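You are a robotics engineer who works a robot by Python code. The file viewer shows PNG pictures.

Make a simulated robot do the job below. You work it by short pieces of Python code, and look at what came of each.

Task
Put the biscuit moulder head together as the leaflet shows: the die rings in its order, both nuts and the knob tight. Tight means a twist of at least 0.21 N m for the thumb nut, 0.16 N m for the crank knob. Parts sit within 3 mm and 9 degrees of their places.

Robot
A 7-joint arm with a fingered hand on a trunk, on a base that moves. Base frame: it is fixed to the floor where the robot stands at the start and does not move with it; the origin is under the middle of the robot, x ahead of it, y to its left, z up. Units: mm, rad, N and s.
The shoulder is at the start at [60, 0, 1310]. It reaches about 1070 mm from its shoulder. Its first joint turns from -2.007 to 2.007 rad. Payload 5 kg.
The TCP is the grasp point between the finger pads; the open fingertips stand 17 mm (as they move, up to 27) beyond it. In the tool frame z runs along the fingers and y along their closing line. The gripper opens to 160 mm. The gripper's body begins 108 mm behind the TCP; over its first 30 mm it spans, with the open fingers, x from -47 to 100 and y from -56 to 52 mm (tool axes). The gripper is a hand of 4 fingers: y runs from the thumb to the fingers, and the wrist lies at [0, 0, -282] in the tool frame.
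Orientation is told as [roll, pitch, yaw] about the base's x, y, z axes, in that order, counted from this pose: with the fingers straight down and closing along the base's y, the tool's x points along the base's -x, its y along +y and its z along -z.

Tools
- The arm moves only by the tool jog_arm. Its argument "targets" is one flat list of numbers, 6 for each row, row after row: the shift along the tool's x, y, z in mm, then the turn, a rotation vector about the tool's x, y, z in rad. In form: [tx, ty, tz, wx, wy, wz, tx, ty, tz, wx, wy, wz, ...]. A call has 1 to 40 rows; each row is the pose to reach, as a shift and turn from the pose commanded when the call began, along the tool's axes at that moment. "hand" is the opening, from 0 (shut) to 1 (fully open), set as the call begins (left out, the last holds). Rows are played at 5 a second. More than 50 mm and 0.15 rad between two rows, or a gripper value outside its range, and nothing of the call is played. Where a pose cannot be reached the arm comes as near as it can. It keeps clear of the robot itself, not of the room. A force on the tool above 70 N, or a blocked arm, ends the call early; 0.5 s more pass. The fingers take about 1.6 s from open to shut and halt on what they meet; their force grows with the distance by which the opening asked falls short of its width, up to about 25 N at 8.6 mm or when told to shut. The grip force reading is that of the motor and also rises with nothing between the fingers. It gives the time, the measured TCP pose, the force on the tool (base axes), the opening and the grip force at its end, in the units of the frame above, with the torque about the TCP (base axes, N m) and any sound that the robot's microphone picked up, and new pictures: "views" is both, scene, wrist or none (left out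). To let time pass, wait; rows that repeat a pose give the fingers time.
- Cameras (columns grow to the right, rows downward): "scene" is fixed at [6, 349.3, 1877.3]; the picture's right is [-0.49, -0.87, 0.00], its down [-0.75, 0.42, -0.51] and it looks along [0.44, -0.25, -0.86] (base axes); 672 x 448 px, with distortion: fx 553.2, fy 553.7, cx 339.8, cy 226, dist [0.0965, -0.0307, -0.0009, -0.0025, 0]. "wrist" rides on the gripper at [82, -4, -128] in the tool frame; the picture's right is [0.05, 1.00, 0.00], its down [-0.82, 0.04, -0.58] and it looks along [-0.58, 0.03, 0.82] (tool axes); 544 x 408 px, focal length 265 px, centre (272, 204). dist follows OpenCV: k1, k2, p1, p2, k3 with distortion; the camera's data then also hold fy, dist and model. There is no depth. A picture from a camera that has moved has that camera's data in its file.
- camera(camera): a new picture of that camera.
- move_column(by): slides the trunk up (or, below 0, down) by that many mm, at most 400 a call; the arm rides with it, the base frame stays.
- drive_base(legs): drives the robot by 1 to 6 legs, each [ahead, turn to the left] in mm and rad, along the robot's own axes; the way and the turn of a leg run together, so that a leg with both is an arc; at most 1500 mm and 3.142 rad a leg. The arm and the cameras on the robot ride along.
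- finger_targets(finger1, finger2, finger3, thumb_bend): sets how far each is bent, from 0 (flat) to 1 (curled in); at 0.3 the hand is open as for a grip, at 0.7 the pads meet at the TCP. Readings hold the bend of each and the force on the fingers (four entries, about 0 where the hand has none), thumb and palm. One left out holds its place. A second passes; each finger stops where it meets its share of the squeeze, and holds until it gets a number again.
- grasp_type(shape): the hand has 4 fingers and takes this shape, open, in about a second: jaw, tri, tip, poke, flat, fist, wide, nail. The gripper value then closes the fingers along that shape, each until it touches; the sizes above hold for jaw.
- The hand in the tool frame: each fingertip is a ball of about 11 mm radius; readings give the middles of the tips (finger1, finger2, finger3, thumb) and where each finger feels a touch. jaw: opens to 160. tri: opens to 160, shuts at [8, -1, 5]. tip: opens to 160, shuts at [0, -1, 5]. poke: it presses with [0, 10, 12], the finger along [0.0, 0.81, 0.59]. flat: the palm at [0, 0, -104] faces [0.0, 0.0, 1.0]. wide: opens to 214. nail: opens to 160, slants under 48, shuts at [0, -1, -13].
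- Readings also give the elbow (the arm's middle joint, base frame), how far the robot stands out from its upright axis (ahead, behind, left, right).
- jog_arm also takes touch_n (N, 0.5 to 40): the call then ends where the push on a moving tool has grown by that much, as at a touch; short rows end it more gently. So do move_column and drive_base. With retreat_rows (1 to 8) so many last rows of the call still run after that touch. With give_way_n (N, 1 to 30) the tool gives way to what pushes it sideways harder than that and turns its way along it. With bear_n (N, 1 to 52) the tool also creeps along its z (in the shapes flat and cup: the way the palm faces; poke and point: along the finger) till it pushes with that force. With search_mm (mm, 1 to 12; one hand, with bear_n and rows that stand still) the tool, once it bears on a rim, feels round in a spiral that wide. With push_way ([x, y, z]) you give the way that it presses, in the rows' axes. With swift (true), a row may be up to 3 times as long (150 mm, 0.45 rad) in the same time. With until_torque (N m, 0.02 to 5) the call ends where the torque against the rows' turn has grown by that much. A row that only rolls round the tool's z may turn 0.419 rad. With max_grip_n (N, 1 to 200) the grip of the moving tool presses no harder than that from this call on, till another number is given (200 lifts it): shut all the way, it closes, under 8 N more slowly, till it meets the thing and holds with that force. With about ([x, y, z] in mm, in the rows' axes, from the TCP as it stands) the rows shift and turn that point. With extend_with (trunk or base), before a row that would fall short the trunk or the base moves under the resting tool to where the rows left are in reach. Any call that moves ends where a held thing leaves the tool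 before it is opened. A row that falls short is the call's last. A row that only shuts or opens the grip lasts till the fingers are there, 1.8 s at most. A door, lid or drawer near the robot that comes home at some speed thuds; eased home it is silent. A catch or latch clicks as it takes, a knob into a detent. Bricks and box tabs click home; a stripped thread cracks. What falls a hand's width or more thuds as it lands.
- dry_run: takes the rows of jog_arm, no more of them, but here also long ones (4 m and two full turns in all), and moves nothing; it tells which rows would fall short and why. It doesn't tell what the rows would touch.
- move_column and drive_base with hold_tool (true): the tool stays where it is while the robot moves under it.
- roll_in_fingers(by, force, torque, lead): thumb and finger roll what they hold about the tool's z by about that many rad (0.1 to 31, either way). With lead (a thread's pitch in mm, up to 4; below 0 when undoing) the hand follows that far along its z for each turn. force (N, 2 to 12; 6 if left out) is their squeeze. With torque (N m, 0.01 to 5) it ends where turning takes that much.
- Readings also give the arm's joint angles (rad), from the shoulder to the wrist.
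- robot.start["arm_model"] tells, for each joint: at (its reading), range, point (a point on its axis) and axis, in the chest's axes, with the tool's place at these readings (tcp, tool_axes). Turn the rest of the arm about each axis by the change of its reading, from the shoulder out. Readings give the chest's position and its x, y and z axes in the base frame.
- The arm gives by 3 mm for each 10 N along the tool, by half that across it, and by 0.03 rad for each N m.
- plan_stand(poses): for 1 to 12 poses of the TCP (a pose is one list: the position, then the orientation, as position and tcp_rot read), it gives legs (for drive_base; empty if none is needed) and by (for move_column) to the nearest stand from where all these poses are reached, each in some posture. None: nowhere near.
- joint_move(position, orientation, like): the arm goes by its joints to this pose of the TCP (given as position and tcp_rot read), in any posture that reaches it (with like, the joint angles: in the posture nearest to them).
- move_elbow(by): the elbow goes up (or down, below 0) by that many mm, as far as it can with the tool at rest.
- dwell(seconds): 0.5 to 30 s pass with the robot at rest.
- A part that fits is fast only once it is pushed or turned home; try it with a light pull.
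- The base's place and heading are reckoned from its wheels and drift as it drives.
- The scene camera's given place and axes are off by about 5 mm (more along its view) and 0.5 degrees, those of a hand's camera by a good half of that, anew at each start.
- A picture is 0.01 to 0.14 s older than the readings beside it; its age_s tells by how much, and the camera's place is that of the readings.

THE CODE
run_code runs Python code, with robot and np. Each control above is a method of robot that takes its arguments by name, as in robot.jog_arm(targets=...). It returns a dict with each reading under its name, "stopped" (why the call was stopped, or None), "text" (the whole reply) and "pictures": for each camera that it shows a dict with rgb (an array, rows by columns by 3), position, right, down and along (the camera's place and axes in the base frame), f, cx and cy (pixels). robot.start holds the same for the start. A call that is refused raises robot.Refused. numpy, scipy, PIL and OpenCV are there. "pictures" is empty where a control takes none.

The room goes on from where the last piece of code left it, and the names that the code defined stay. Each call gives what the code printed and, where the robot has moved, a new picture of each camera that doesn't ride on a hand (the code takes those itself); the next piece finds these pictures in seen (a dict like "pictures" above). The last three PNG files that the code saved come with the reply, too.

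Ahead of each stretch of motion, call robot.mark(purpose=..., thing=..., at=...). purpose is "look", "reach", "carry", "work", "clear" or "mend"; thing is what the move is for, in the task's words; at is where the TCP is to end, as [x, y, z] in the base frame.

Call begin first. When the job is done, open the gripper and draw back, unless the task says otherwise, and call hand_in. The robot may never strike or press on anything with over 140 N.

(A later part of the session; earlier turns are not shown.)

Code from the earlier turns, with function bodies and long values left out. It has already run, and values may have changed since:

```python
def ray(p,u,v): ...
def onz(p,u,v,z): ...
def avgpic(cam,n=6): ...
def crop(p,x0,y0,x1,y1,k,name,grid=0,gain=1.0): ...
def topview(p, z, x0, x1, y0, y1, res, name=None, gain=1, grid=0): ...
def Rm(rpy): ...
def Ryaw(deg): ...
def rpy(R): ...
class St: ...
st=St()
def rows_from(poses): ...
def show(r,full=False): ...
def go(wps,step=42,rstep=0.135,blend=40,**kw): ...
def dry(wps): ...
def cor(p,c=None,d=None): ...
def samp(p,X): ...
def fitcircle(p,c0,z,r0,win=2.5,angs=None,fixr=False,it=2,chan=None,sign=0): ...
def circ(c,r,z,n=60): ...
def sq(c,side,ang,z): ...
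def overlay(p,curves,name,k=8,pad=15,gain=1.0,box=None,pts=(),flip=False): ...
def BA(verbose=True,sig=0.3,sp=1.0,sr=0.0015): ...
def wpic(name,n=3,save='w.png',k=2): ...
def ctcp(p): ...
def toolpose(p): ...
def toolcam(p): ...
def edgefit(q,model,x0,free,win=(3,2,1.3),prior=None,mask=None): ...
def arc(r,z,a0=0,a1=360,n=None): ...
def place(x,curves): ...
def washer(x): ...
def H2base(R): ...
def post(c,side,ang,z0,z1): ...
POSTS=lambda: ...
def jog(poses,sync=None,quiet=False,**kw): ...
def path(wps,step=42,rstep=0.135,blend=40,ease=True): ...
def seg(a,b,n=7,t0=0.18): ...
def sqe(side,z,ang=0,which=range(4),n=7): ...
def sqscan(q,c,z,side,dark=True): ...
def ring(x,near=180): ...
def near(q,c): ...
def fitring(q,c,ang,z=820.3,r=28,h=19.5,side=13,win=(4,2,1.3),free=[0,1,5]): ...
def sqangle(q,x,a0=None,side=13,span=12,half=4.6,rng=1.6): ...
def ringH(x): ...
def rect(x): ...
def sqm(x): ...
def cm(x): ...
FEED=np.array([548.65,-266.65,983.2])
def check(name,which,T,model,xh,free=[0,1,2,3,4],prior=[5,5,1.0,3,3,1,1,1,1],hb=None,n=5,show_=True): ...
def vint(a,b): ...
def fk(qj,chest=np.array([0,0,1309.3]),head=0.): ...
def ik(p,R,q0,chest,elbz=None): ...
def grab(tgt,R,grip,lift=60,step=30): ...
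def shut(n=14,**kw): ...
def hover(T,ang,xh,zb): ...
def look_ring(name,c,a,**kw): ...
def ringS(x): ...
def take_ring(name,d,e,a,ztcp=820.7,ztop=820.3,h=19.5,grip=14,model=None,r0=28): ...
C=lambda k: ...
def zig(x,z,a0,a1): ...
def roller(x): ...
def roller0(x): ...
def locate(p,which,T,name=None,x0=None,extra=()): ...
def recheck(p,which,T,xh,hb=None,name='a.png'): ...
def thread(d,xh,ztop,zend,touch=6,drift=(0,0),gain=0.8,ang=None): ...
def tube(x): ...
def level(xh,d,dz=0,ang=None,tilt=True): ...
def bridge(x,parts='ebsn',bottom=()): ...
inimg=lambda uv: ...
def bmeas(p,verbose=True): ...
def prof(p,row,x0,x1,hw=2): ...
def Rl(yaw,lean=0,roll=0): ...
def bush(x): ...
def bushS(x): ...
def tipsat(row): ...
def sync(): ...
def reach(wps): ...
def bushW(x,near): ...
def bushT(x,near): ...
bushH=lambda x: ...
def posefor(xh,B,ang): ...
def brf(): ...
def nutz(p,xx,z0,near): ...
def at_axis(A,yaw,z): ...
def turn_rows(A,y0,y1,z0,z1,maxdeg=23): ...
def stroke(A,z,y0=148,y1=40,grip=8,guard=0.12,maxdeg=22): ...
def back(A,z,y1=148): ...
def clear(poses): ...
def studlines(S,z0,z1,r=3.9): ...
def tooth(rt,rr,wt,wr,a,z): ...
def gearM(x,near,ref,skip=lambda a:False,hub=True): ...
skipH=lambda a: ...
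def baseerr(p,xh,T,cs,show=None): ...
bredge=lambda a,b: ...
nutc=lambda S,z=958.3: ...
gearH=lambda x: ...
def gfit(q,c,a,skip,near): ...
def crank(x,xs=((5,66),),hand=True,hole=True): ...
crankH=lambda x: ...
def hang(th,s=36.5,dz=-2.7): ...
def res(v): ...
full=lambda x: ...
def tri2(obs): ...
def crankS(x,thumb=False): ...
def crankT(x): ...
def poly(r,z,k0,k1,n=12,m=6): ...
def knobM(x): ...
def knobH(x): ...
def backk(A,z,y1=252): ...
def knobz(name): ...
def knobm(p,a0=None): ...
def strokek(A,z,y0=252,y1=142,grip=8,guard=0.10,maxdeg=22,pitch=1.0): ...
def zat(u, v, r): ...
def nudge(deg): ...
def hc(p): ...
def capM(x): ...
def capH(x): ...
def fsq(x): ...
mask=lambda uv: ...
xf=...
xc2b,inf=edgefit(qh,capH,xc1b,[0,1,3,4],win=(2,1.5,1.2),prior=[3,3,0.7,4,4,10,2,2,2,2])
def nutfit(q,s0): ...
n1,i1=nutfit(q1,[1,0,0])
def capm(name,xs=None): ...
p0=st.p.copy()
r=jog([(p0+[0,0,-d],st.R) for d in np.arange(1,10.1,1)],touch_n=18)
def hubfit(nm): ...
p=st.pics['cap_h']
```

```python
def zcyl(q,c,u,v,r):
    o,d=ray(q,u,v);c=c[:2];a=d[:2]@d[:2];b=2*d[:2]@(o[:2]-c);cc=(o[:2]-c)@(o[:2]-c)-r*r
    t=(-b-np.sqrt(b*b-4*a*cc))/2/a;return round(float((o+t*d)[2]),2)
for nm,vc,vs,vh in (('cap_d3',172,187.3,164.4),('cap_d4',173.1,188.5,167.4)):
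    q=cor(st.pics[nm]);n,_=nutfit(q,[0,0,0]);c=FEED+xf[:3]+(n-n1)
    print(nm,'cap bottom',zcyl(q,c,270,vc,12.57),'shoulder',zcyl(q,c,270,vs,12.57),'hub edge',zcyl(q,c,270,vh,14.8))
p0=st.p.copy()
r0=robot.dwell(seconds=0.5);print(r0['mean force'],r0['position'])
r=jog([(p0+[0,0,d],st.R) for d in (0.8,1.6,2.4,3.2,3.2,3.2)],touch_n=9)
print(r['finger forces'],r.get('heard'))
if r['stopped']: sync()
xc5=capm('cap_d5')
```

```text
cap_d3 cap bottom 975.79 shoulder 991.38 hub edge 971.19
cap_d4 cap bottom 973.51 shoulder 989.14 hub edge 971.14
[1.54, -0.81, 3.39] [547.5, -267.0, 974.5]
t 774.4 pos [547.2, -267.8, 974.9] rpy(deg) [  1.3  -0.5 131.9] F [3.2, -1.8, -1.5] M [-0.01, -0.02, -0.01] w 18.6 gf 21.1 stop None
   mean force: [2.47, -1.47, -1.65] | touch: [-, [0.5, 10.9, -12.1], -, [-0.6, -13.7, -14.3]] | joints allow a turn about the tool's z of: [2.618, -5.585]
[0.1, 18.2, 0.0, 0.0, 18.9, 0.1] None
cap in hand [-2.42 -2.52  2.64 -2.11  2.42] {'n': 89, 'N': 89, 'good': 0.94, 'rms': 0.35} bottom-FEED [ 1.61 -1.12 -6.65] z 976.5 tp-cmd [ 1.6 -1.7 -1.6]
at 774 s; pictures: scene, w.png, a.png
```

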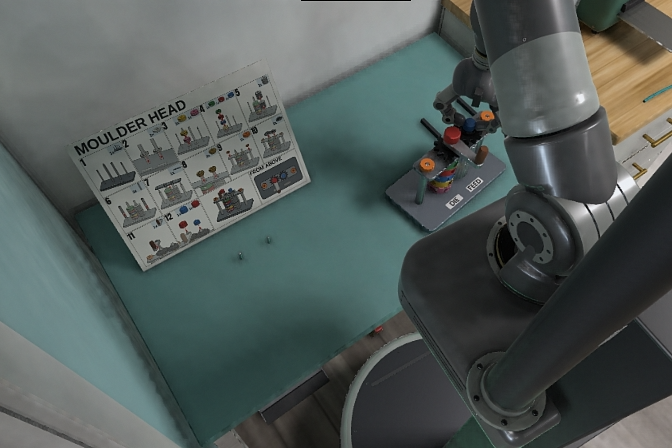

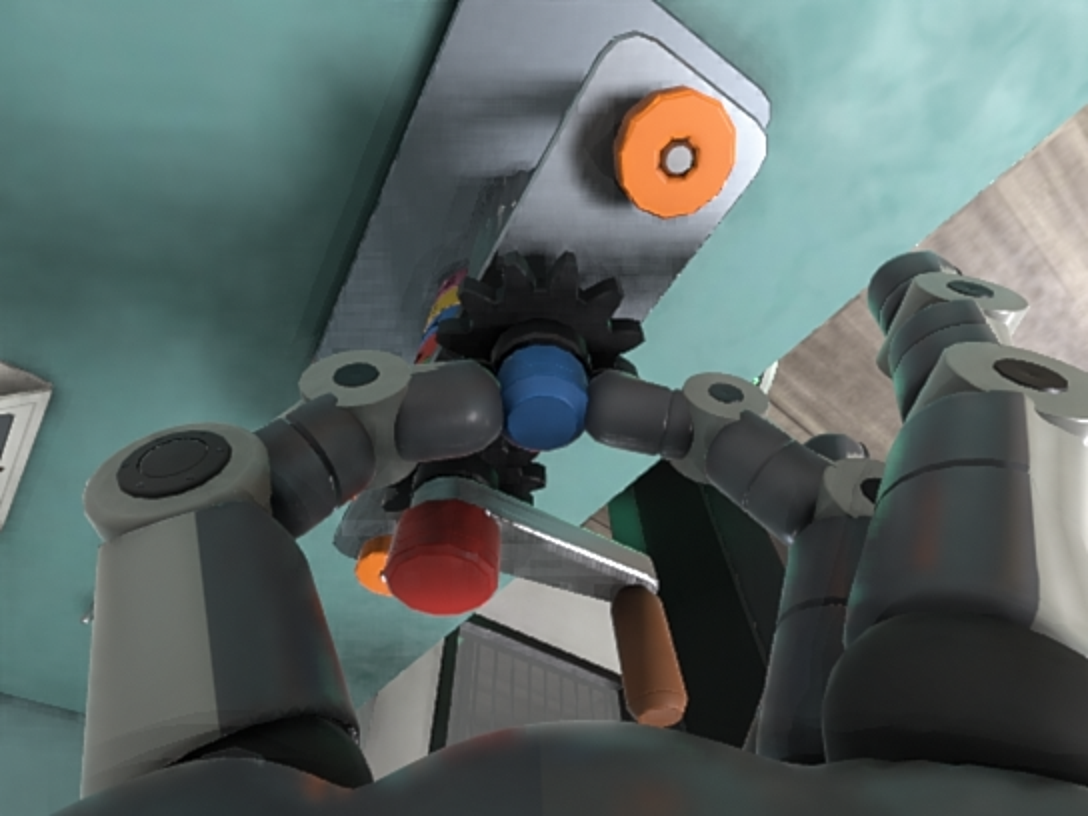

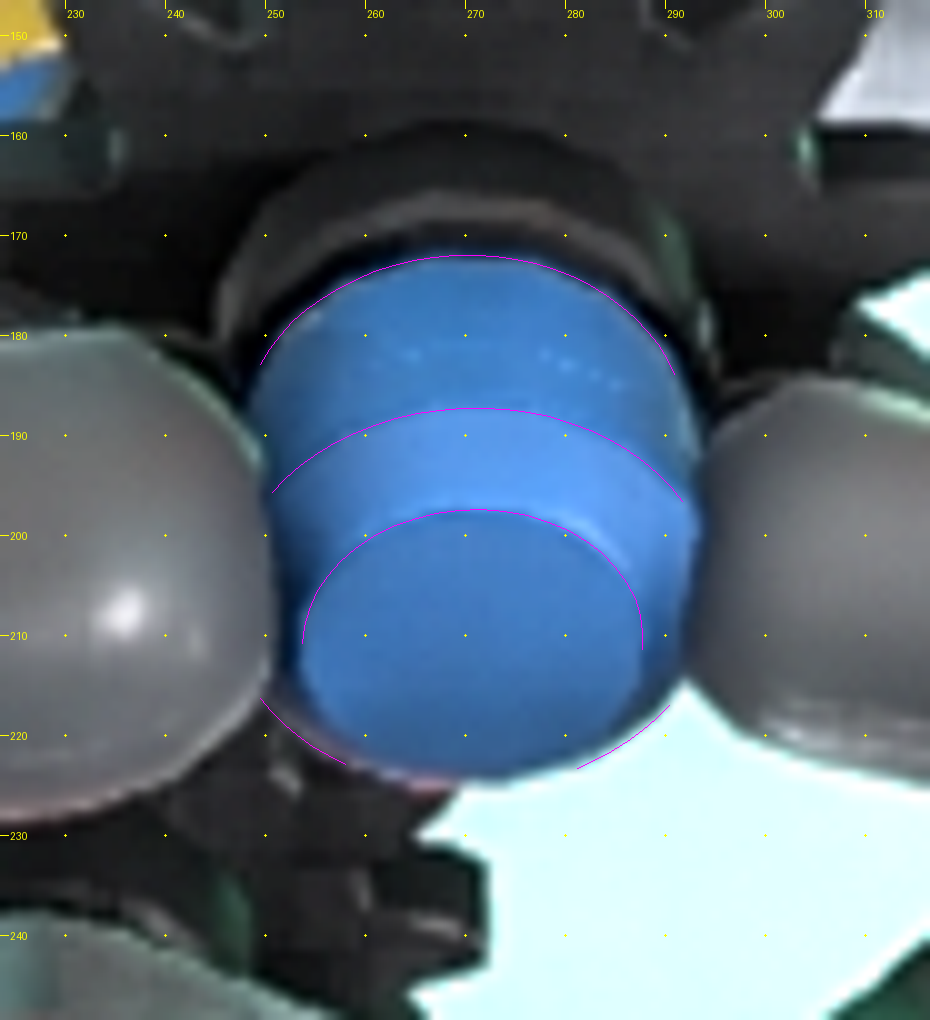

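```python
p0=st.p.copy()
r=jog([(p0+np.array([0.4,-0.25,1.4])*f,st.R) for f in (0.5,1,1,1)],touch_n=4)
print(r['finger forces'],r.get('heard'))
if r['stopped']: sync()
xc6=capm('cap_d6')
```

```text
t 775.4 pos [547.7, -266.1, 975.1] rpy(deg) [  1.3  -0.6 131.9] F [0.9, 0.3, -5.0] M [0.04, 0.02, -0.06] w 17.8 gf 21.1 stop None
   mean force: [1.69, -0.8, -4.51] | touch: [-, [0.5, 11.2, -12.0], -, [0.5, -13.9, -14.2]] | joints allow a turn about the tool's z of: [2.618, -5.585]
[0.0, 17.6, 0.1, 0.0, 17.8, 0.1] None
cap in hand [-2.19 -2.51  1.77 -2.06  2.48] {'n': 89, 'N': 89, 'good': 0.94, 'rms': 0.37} bottom-FEED [ 1.79 -0.96 -6.58] z 976.6 tp-cmd [ 1.4 -0.5 -2.1]
at 775 s; pictures: scene, w.png, a.png
```

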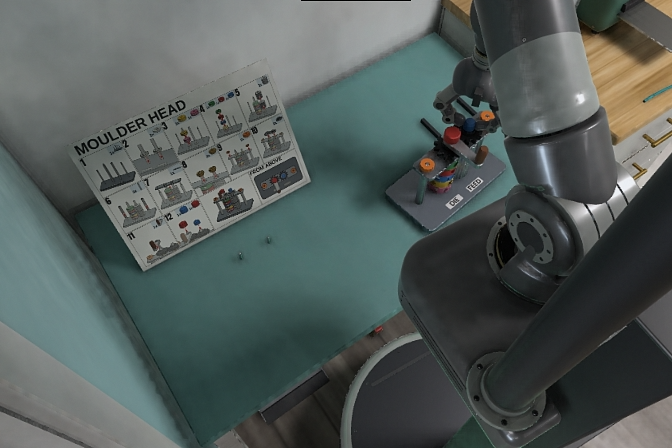

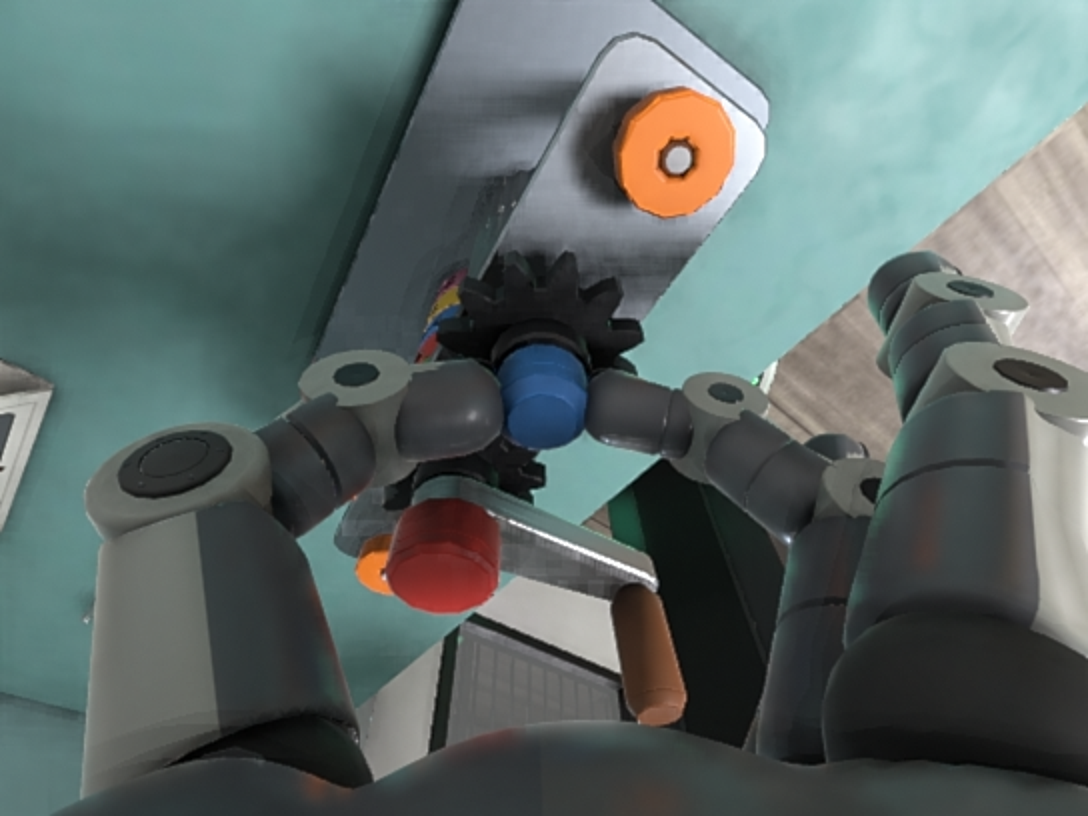

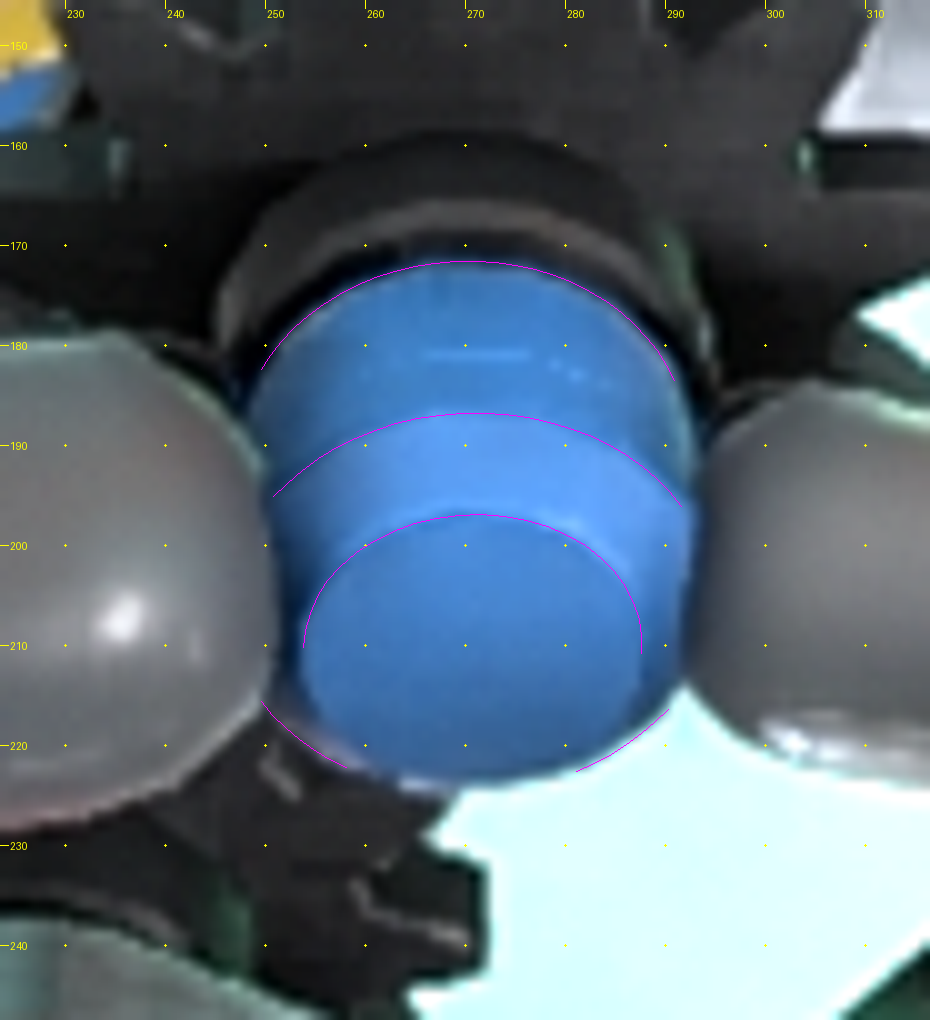

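```python
robot.mark(purpose='clear',thing='blue cap',at=[665,-345,1110])
p0=st.p.copy()
r=jog([(p0+[0,0,-1],st.R),(p0+[0,0,7],st.R),(p0+[0,0,30],Ryaw(132)),(p0+[2,-2,62],Ryaw(132))],hand=0.24,max_grip_n=200)
w=[([575,-285,1085],Ryaw(134)),([665,-345,1110],Ryaw(140))]
print(reach(w))
r=go(w,hand=1.0)
p=wpic('final_w',8,'w.png')
ps=avgpic('scene',10); st.pics['s_final']=ps
crop(ps,380,85,520,235,8,'b.png',0,1.6)
print(r['text'])
```

```text
t 776.7 pos [549.3, -269.3, 1040.2] rpy(deg) [  0.    0.  132.1] F [-0.5, -0.7, -0.5] M [-0.03, 0.03, 0.01] w 36.9 gf 0.1 stop None
   joints allow a turn about the tool's z of: [3.142, -5.411]
every row is in reach
t 778.3 pos [663.8, -346.0, 1110.4] rpy(deg) [ -0.2  -0.2 140.1] F [0.1, 0.5, -0.3] M [-0.01, -0.01, 0.01] w 160.0 gf 0.1 stop None
   joints allow a turn about the tool's z of: [3.316, -4.887]
t: 778.3
position: [663.8, -346.0, 1110.4]
tcp_rot: [-0.003, -0.003, 2.445]
wrist_force: [0.1, 0.5, -0.3]
moment: [-0.01, -0.01, 0.01]
gripper_width: 160.0
finger_force: 0.1
shape: nail
bend: [0.02, 0.29, 0.01, 0.27]
finger forces: [0.0, 0.1, 0.0, 0.0, 0.0, 0.0]
fingertips: [[29.8, 125.0, -14.8], [-0.3, 91.0, 6.9], [-29.8, 124.6, -14.8], [0.1, -92.7, 5.1]]
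joint angles: [-0.014, 0.709, -0.745, 1.703, 0.265, 1.127, 1.011]
elbow: [449.7, -81.6, 1589.2]
joints allow a turn about the tool's z of: [3.316, -4.887]
trunk travel left (down, up): [-925.0, 65.0]
robot x, y, heading: [115.2, -60.2, 0.005]
stands out: [641.0, 302.0, 345.0, 420.0]
chest position: [114.6, -58.9, 1317.4]
chest axes: [[1.0, 0.0018, 0.0], [-0.0018, 1.0, 0.0003], [0.0, -0.0003, 1.0]]
at 778 s; pictures: scene, w.png, b.png
```

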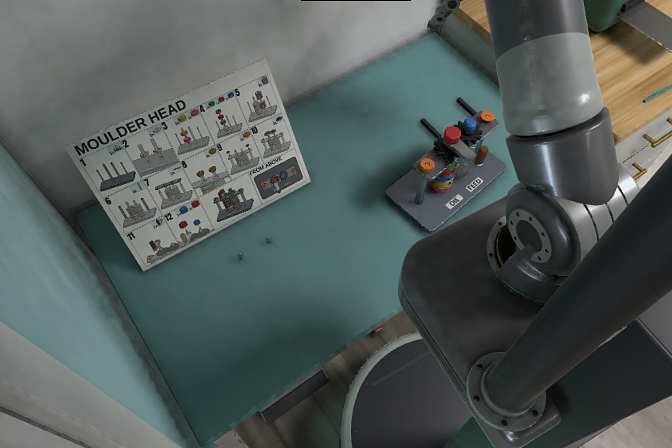

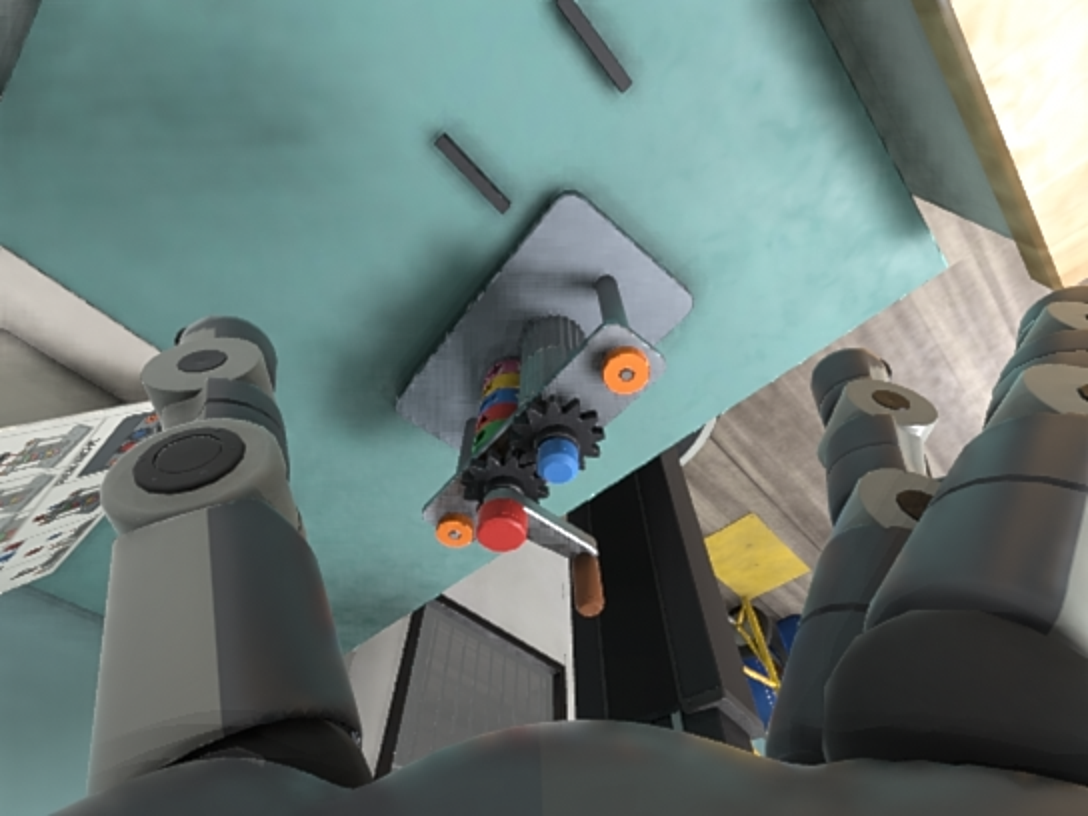

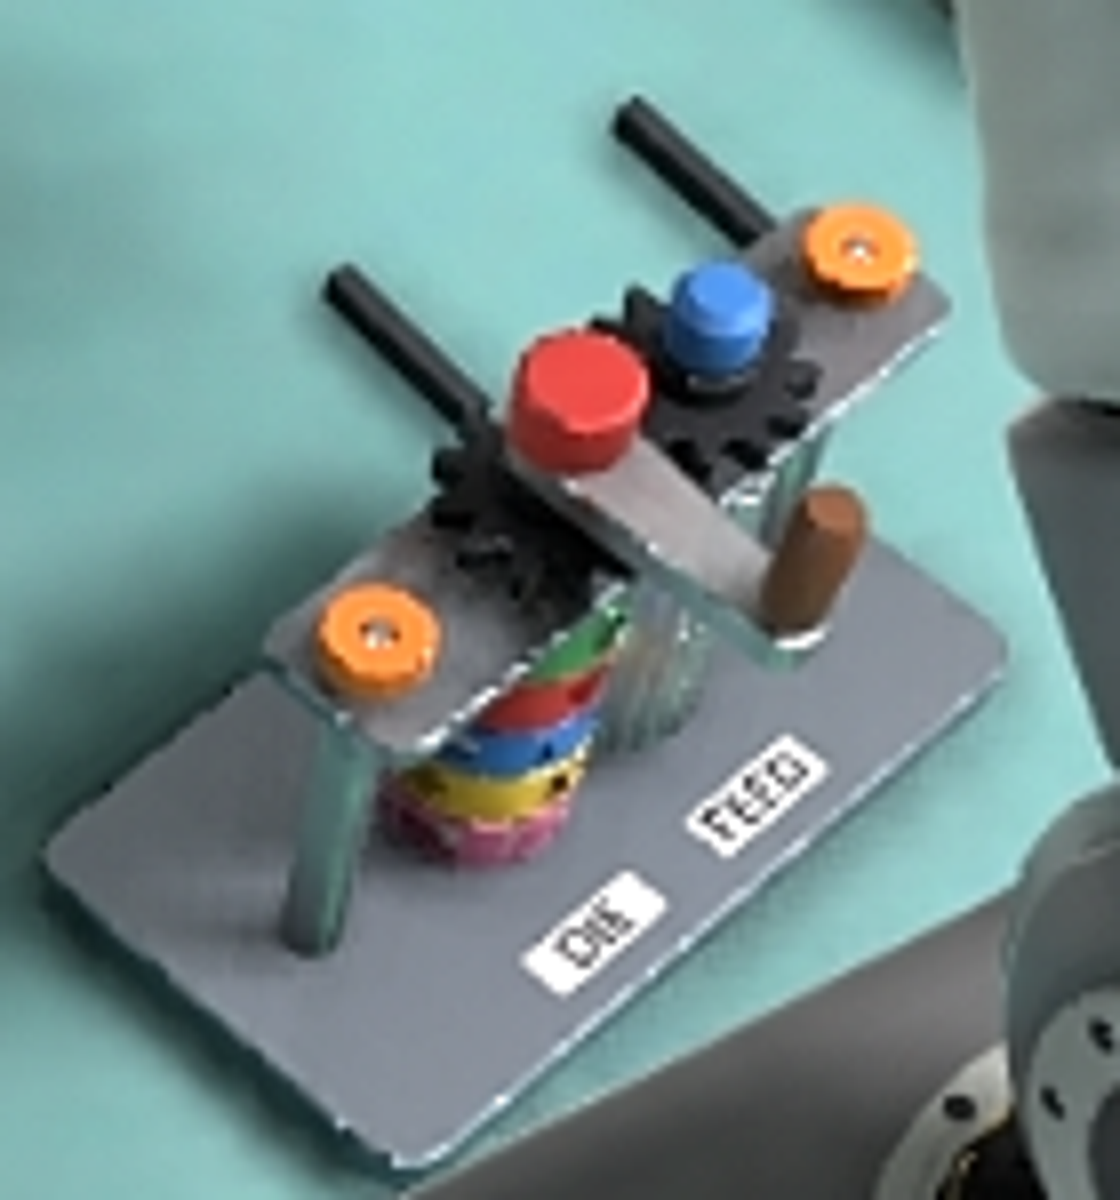

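```python
ps=st.pics['s_final']
crop(ps,130,75,320,240,7,'a.png',0,1.5)
p=st.pics['final_w'];q=cor(p)
crop(p,195,135,345,320,6,'b.png',10,1.3)
h=onz(q,295,302.5,1026.5);k=onz(q,251,265,1002.5);c=onz(q,280,234,991)
sl=onz(q,227,267,958.3);sr=onz(q,313,187,958.3)
print(h.round(1),k.round(1),c.round(1),sl.round(1),sr.round(1))
print('crank dir',np.degrees(np.arctan2(*(h-k)[1::-1]))%360,'head axis',np.degrees(np.arctan2(*(sl-sr)[1::-1])))
```

```text
[ 466.9 -230.9 1026.5] [ 538.3 -212.  1002.5] [ 550.9 -268.1  991. ] [ 520.6 -144.8  958.3] [ 565.2 -329.7  958.3]
crank dir 194.77636724412775 head axis 103.5442513647604
at 778 s; pictures: a.png, b.png
```

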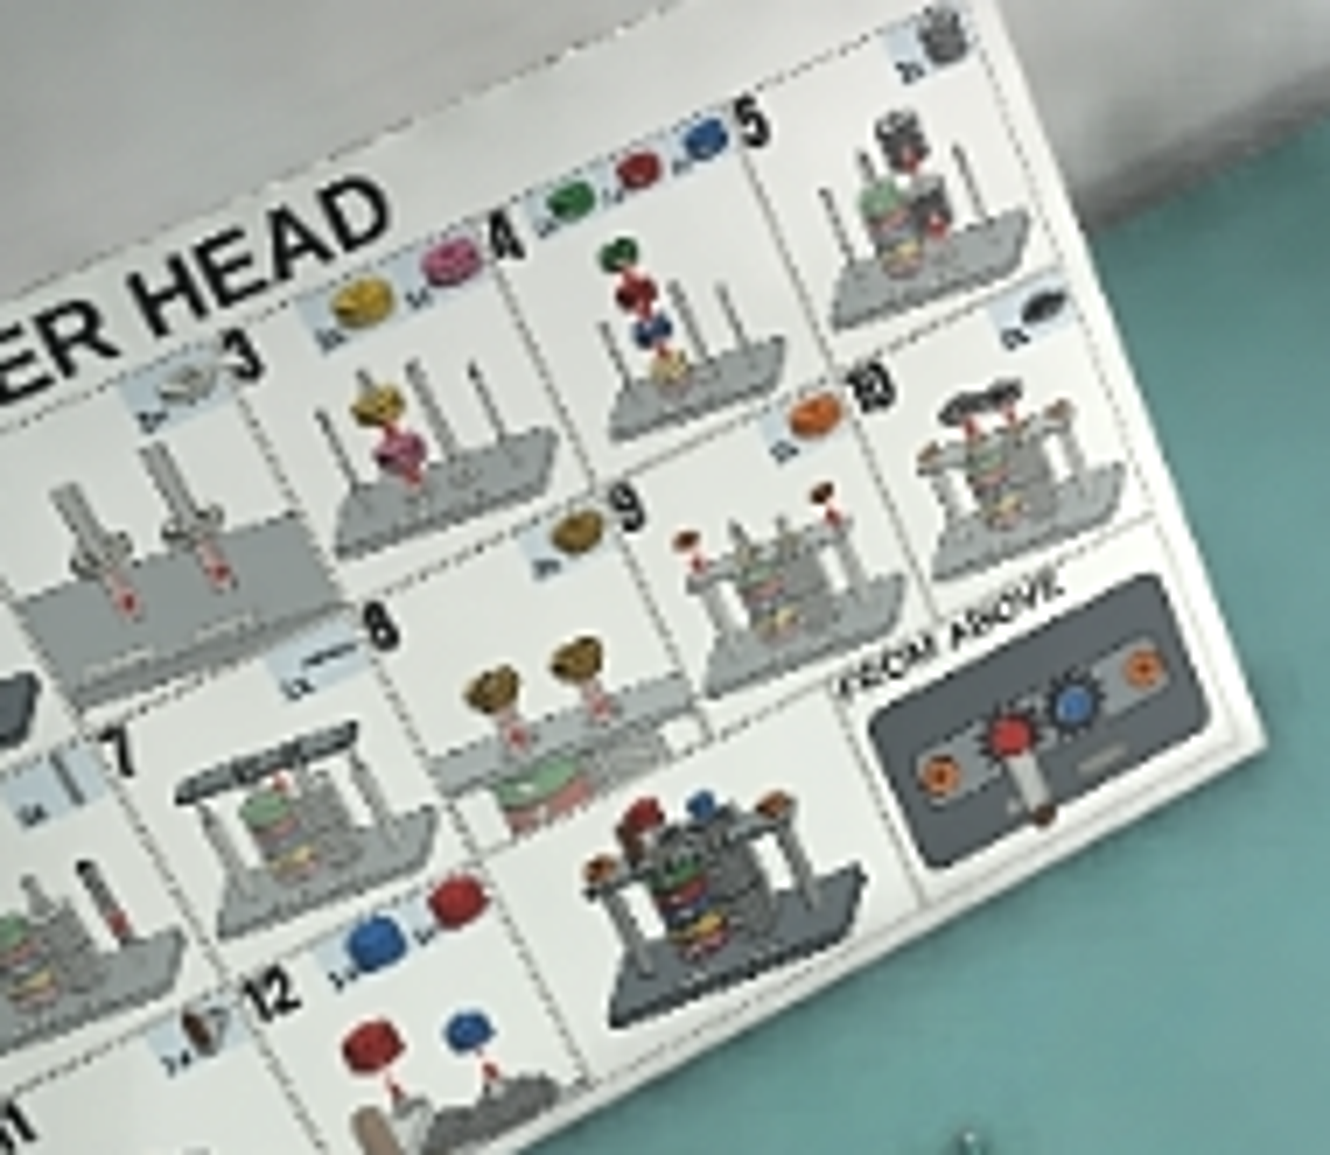

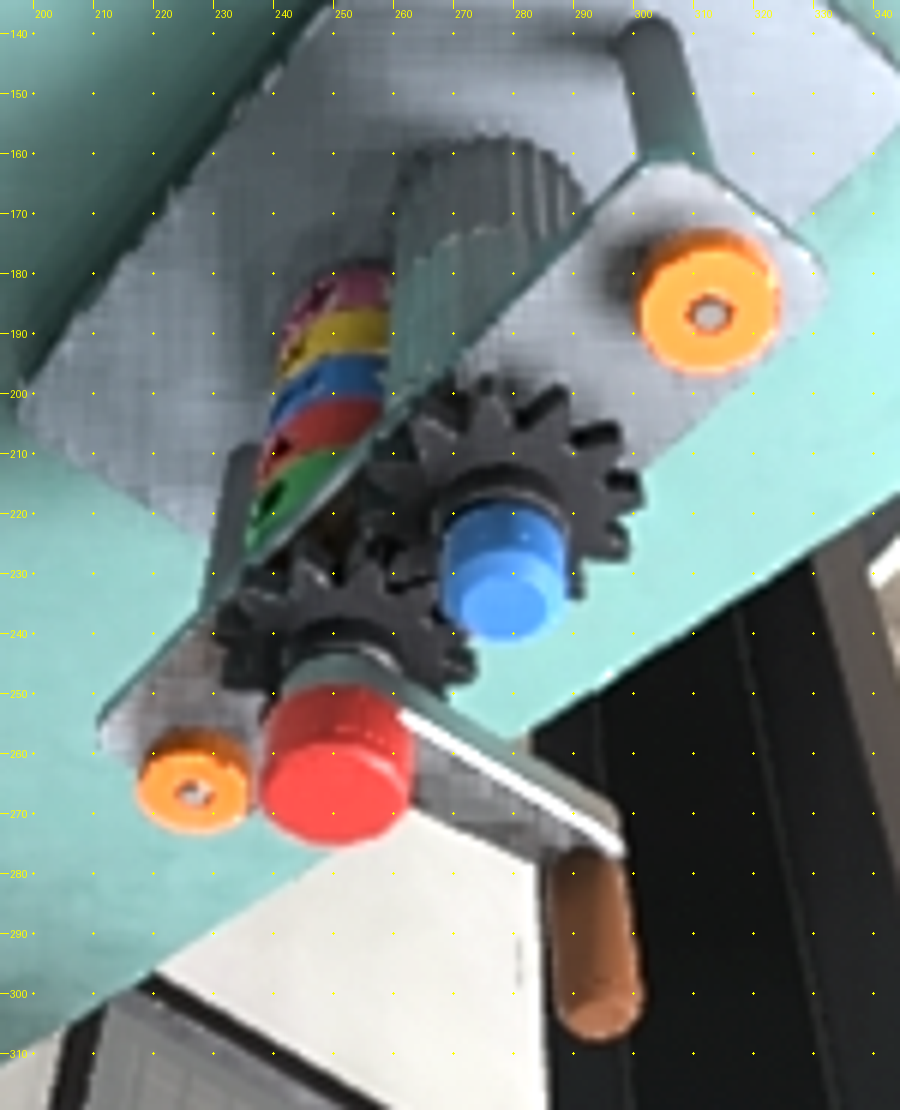

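Request:
hand_in()

```text
Handed in.
```

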